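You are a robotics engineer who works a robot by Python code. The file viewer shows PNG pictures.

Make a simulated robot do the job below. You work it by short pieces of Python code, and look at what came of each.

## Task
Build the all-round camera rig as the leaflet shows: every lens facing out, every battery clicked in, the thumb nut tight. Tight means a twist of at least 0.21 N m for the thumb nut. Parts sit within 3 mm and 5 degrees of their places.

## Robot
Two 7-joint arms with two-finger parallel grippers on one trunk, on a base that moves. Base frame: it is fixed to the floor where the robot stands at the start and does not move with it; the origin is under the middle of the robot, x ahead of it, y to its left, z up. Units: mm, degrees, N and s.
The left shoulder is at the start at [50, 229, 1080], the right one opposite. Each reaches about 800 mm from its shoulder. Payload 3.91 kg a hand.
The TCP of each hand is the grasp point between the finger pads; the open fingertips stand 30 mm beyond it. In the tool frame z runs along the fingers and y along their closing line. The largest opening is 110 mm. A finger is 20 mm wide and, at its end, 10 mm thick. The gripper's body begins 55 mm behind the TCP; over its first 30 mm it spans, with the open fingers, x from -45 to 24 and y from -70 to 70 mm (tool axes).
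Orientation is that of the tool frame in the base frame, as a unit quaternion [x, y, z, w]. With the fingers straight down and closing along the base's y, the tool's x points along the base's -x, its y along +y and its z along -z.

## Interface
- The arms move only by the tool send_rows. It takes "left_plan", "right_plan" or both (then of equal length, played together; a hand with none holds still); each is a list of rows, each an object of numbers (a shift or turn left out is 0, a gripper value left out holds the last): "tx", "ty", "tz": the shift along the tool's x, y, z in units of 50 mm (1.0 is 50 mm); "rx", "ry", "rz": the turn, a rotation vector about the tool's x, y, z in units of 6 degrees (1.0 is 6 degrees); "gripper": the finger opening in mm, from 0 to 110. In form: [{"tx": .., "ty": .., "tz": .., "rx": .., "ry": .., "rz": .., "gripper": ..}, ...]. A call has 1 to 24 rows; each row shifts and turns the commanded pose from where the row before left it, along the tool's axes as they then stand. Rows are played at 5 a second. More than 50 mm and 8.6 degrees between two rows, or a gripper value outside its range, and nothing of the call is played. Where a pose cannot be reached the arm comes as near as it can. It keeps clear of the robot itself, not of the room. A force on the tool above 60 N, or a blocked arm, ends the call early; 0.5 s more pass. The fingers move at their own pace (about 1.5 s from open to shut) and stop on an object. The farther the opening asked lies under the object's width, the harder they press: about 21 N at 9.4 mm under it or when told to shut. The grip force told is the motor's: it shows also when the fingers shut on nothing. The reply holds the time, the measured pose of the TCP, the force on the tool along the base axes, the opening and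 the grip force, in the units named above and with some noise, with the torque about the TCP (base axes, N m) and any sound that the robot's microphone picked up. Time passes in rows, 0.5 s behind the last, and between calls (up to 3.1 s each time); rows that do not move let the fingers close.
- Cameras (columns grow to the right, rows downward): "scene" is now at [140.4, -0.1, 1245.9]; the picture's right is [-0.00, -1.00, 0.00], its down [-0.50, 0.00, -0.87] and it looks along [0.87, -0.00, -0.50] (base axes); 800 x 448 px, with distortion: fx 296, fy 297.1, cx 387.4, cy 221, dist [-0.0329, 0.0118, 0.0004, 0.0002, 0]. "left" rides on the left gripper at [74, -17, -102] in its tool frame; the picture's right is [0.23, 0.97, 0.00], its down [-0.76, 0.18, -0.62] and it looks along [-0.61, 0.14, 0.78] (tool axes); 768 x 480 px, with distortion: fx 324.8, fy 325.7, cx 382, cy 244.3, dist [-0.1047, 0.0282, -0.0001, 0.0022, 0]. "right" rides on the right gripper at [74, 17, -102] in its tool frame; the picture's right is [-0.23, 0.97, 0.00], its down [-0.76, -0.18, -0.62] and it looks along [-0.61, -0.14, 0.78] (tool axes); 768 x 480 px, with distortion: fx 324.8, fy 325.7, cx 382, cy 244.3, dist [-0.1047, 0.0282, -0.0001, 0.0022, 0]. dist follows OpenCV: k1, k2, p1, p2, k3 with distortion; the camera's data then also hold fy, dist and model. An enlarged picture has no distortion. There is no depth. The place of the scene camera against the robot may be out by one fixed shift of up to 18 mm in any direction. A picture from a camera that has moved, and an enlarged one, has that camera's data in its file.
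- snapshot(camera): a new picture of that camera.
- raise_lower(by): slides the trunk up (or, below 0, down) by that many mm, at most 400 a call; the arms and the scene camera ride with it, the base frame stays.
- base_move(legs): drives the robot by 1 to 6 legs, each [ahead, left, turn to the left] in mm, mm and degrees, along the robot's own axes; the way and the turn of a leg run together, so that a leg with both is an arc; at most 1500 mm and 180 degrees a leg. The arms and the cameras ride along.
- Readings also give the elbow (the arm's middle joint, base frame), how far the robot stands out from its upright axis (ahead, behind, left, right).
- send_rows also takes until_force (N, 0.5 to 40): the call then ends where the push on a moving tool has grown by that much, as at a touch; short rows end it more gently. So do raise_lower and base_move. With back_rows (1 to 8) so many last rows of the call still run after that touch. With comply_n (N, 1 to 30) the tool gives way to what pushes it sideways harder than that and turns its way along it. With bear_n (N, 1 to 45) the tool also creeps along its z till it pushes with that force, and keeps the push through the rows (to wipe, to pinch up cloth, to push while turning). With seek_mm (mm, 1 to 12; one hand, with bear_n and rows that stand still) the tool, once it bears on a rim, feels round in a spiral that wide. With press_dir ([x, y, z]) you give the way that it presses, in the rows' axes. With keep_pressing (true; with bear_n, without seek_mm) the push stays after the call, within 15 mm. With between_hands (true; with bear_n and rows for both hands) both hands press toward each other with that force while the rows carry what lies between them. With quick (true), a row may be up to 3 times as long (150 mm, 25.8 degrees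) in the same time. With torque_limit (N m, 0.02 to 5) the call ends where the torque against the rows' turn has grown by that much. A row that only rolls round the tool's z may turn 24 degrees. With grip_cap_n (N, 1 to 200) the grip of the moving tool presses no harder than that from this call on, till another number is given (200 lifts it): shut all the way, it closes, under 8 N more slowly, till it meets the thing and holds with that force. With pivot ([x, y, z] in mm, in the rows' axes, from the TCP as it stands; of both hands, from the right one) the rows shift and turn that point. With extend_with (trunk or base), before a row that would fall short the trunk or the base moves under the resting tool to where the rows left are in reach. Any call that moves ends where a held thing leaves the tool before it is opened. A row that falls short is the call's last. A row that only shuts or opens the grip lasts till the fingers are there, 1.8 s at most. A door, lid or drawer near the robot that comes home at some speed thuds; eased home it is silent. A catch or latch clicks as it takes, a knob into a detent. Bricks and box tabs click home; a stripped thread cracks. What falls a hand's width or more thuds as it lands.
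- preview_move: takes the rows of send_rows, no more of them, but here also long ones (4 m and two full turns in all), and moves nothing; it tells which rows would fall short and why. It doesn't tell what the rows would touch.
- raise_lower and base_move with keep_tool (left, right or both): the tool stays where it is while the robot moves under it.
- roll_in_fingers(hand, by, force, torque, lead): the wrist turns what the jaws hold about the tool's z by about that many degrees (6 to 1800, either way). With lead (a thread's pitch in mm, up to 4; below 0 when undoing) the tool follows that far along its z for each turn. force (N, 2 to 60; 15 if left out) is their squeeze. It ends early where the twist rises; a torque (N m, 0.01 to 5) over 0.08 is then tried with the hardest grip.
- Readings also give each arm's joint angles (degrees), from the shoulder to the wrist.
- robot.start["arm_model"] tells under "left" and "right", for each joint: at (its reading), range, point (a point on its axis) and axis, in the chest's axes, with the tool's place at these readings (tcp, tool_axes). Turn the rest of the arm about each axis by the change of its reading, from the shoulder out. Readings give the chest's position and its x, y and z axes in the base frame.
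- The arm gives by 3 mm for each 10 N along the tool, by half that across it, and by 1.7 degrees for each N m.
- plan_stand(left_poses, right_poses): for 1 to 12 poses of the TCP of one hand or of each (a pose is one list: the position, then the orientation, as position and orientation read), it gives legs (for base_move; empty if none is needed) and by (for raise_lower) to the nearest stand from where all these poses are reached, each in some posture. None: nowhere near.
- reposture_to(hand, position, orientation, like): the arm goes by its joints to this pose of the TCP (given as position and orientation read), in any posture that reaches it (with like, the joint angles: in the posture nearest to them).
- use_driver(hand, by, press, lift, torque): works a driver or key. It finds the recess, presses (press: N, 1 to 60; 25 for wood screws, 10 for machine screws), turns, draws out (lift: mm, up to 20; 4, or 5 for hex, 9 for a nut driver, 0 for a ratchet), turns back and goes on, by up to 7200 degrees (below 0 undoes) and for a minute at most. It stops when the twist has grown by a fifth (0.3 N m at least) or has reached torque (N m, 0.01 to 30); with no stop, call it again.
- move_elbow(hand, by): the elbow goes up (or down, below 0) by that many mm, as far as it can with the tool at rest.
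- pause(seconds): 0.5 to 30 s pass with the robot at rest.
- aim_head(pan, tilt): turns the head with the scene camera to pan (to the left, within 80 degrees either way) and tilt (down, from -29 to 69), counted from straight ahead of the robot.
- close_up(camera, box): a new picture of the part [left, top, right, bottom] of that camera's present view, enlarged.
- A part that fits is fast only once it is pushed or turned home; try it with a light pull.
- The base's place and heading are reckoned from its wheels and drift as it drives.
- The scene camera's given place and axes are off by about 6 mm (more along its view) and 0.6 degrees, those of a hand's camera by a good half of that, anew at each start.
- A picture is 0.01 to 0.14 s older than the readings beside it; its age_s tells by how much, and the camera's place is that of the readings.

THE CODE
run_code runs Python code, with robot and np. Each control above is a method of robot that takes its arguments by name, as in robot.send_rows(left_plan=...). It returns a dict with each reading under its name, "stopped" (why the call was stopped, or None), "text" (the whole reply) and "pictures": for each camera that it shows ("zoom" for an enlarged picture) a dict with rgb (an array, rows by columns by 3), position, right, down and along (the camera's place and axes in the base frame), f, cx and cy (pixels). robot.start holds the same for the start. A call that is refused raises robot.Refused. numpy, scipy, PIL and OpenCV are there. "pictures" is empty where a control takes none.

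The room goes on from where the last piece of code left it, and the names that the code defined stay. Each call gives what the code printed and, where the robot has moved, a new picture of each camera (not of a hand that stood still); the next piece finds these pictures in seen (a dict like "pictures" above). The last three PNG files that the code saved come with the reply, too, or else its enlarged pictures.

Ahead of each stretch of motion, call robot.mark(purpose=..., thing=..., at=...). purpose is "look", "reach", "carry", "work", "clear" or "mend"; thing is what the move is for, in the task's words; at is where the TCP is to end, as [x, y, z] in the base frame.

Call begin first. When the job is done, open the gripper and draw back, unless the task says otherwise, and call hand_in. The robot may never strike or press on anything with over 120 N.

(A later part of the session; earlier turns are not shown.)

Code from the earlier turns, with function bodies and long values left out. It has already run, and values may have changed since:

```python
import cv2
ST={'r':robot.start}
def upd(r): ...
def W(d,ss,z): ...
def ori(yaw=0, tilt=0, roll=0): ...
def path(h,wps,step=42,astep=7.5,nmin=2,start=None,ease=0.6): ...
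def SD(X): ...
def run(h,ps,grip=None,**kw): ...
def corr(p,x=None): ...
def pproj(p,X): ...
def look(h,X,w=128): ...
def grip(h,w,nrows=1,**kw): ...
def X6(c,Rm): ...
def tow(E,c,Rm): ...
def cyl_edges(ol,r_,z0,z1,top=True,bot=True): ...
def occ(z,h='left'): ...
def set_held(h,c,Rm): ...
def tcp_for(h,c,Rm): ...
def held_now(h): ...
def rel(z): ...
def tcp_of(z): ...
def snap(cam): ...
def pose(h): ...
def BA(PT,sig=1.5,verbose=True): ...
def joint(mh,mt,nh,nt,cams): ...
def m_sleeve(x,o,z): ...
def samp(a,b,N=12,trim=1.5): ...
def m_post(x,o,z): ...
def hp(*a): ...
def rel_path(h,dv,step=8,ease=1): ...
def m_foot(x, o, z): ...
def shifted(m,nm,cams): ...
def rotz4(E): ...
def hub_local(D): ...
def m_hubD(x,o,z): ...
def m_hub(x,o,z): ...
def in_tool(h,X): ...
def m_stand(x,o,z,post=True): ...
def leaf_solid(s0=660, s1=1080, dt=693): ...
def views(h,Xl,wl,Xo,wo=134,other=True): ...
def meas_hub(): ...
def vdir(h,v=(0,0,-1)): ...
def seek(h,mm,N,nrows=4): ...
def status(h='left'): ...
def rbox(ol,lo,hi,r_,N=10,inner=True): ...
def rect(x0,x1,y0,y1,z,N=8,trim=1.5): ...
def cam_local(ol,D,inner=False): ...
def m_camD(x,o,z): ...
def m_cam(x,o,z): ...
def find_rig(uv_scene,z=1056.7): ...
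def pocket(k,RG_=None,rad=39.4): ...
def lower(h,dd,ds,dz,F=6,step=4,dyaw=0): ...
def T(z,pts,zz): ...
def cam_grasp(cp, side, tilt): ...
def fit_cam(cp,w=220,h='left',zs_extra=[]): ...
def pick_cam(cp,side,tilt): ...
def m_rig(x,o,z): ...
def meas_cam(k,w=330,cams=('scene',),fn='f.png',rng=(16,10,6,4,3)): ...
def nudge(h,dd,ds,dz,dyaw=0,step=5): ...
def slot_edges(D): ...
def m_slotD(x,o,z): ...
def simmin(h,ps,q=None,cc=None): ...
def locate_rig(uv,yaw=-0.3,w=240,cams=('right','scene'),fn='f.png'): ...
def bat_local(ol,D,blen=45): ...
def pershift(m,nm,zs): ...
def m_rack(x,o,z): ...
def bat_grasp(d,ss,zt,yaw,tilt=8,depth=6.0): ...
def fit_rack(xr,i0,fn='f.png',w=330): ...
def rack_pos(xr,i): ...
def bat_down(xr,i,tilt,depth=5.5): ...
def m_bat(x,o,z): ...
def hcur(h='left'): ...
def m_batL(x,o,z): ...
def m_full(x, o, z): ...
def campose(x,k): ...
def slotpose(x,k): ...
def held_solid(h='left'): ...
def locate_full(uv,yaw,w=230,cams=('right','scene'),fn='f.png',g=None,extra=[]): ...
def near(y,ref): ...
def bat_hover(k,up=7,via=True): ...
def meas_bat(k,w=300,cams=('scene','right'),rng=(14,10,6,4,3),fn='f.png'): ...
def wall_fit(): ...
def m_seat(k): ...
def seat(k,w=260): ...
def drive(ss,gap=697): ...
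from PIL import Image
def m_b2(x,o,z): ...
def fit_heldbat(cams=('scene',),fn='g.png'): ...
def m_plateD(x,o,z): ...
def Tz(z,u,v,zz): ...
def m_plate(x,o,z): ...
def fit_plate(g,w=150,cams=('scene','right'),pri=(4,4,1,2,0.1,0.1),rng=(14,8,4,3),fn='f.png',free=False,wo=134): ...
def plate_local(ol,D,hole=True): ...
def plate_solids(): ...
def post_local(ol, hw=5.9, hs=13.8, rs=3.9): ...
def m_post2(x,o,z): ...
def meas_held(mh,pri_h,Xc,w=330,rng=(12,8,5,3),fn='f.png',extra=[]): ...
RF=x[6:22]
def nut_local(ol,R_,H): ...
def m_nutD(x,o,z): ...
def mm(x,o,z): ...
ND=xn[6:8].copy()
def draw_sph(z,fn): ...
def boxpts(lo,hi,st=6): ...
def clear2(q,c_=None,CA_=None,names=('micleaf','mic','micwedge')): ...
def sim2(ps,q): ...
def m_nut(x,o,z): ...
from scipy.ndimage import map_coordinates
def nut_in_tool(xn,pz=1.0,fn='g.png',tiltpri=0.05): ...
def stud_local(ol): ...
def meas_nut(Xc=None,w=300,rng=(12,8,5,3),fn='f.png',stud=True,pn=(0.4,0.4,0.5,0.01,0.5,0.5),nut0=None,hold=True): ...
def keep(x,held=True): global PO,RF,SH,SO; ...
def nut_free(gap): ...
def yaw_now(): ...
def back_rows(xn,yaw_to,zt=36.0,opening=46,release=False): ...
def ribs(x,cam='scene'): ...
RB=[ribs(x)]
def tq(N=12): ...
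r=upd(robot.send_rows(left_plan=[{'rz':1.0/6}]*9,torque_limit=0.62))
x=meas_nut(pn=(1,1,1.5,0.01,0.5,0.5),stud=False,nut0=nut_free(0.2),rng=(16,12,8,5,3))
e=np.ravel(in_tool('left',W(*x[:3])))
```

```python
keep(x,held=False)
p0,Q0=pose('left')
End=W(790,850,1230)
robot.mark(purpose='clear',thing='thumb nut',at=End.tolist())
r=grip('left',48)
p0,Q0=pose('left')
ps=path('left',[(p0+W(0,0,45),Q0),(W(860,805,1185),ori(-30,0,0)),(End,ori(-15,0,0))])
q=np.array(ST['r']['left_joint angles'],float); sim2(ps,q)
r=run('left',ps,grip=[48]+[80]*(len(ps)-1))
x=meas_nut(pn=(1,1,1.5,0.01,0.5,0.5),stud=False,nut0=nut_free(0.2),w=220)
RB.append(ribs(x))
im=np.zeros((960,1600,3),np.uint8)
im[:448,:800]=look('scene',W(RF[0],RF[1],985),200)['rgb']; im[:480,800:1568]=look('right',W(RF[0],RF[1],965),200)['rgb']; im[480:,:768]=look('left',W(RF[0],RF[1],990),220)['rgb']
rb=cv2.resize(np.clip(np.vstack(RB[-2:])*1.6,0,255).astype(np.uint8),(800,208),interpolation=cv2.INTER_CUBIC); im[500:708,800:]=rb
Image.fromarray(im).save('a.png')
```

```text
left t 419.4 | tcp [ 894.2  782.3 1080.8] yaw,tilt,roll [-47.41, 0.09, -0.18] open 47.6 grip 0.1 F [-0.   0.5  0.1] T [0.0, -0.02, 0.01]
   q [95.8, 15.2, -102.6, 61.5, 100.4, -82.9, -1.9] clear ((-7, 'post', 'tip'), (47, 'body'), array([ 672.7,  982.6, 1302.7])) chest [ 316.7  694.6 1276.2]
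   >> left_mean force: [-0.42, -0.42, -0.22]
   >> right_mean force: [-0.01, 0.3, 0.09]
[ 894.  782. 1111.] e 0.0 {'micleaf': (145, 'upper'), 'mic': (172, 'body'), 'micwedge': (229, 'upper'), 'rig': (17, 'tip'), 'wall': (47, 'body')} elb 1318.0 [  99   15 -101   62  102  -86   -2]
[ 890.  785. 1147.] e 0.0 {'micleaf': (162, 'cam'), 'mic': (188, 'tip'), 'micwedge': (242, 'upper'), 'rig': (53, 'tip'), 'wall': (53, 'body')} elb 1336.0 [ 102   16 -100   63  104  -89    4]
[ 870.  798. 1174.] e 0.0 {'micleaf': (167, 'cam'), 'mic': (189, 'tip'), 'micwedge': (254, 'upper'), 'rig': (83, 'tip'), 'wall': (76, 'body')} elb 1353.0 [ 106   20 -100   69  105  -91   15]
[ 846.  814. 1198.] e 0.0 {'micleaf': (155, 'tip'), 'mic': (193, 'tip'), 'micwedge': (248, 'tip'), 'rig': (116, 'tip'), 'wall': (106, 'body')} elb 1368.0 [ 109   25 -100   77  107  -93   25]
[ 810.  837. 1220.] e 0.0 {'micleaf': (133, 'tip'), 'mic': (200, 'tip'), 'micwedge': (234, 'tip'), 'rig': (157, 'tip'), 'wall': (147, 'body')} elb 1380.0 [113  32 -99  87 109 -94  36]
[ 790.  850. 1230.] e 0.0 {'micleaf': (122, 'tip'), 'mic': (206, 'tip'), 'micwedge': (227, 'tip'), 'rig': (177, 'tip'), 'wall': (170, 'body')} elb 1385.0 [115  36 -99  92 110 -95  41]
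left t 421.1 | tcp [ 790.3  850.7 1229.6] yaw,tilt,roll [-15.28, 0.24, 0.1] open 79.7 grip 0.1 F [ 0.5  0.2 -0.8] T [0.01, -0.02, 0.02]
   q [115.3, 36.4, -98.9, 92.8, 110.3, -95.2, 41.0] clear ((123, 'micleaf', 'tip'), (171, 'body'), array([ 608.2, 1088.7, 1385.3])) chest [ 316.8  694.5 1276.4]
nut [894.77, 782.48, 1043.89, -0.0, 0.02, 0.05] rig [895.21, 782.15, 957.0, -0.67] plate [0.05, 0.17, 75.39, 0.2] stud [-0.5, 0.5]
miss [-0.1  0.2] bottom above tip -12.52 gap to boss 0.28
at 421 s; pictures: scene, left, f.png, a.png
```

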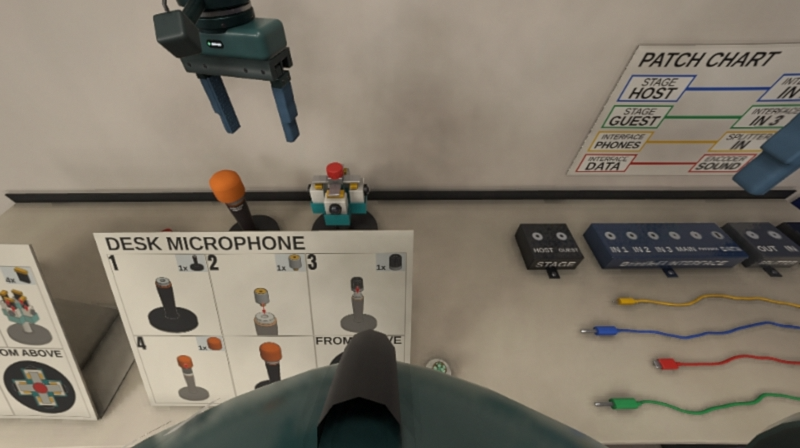

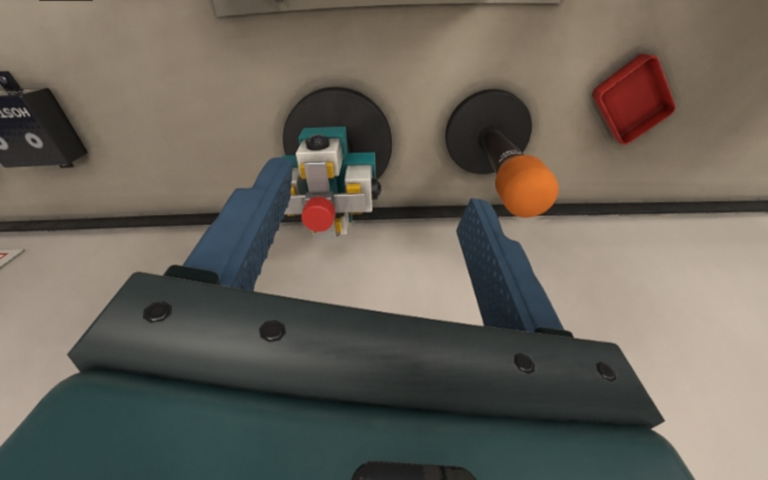

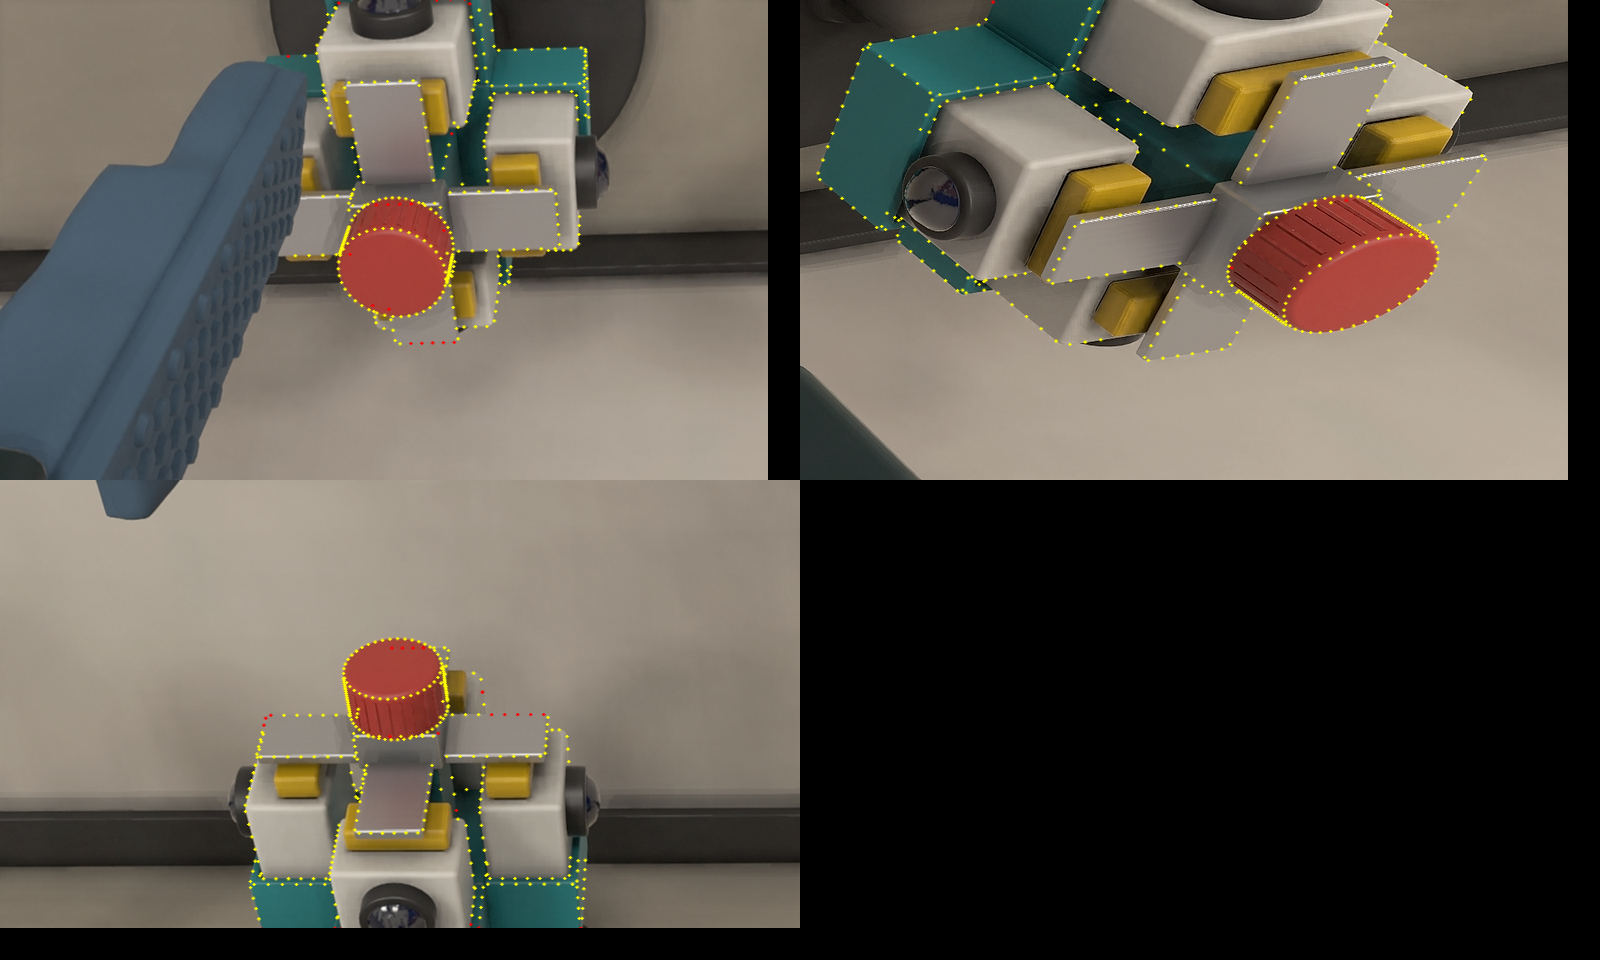

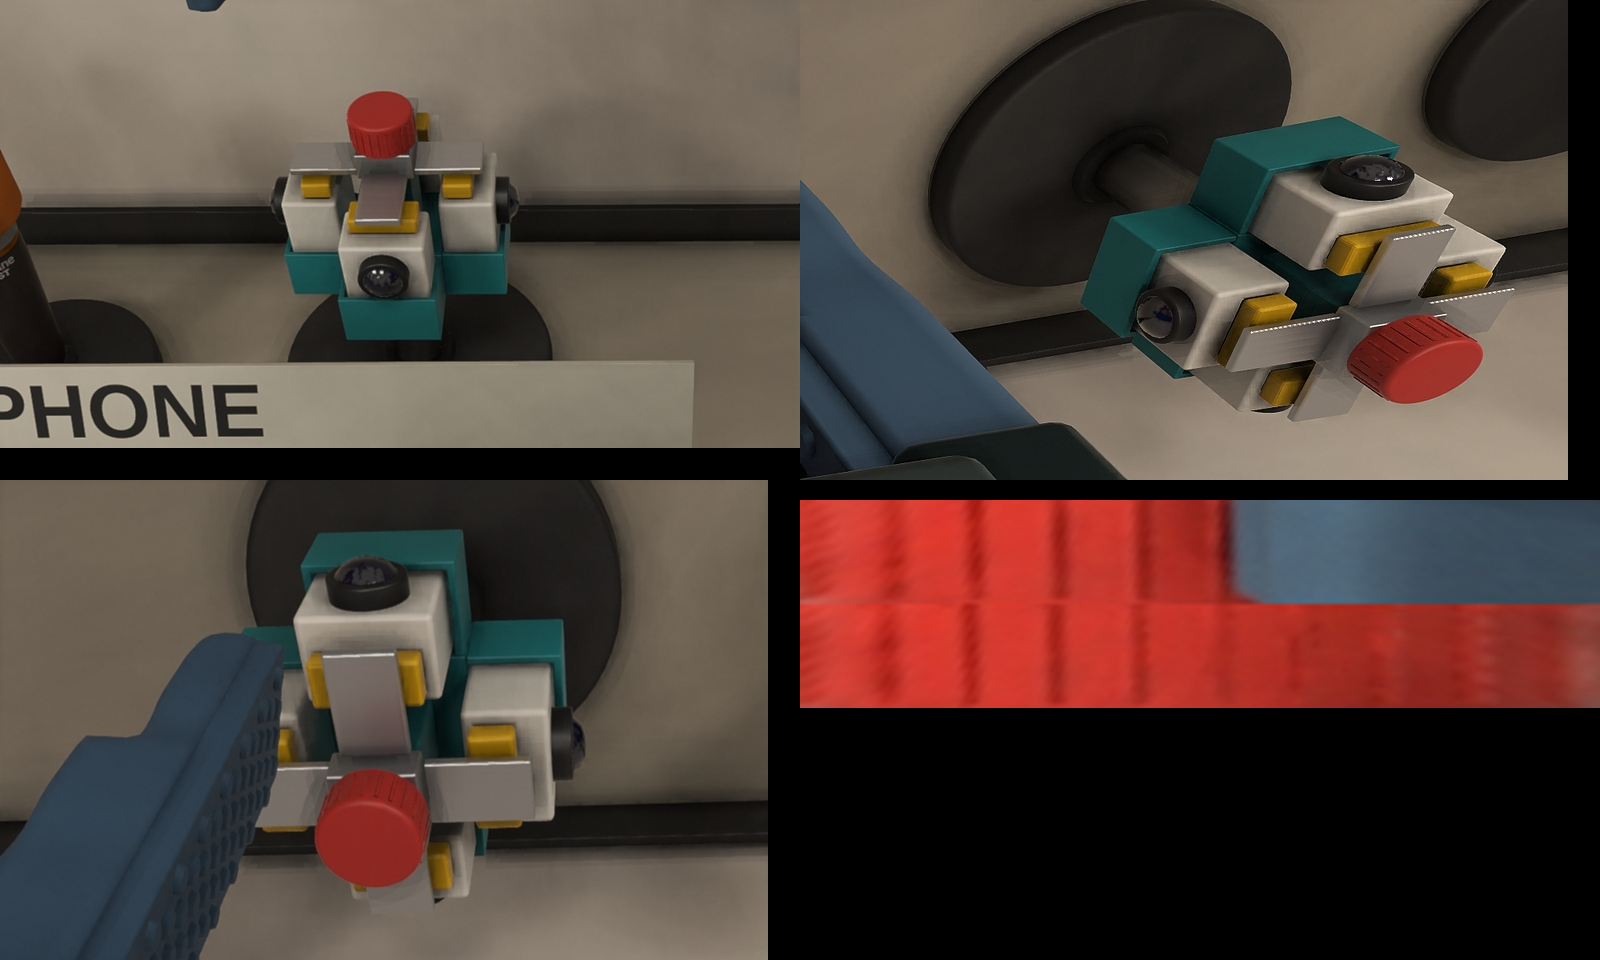

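Request:
hand_in()

```text
Handed in.
```

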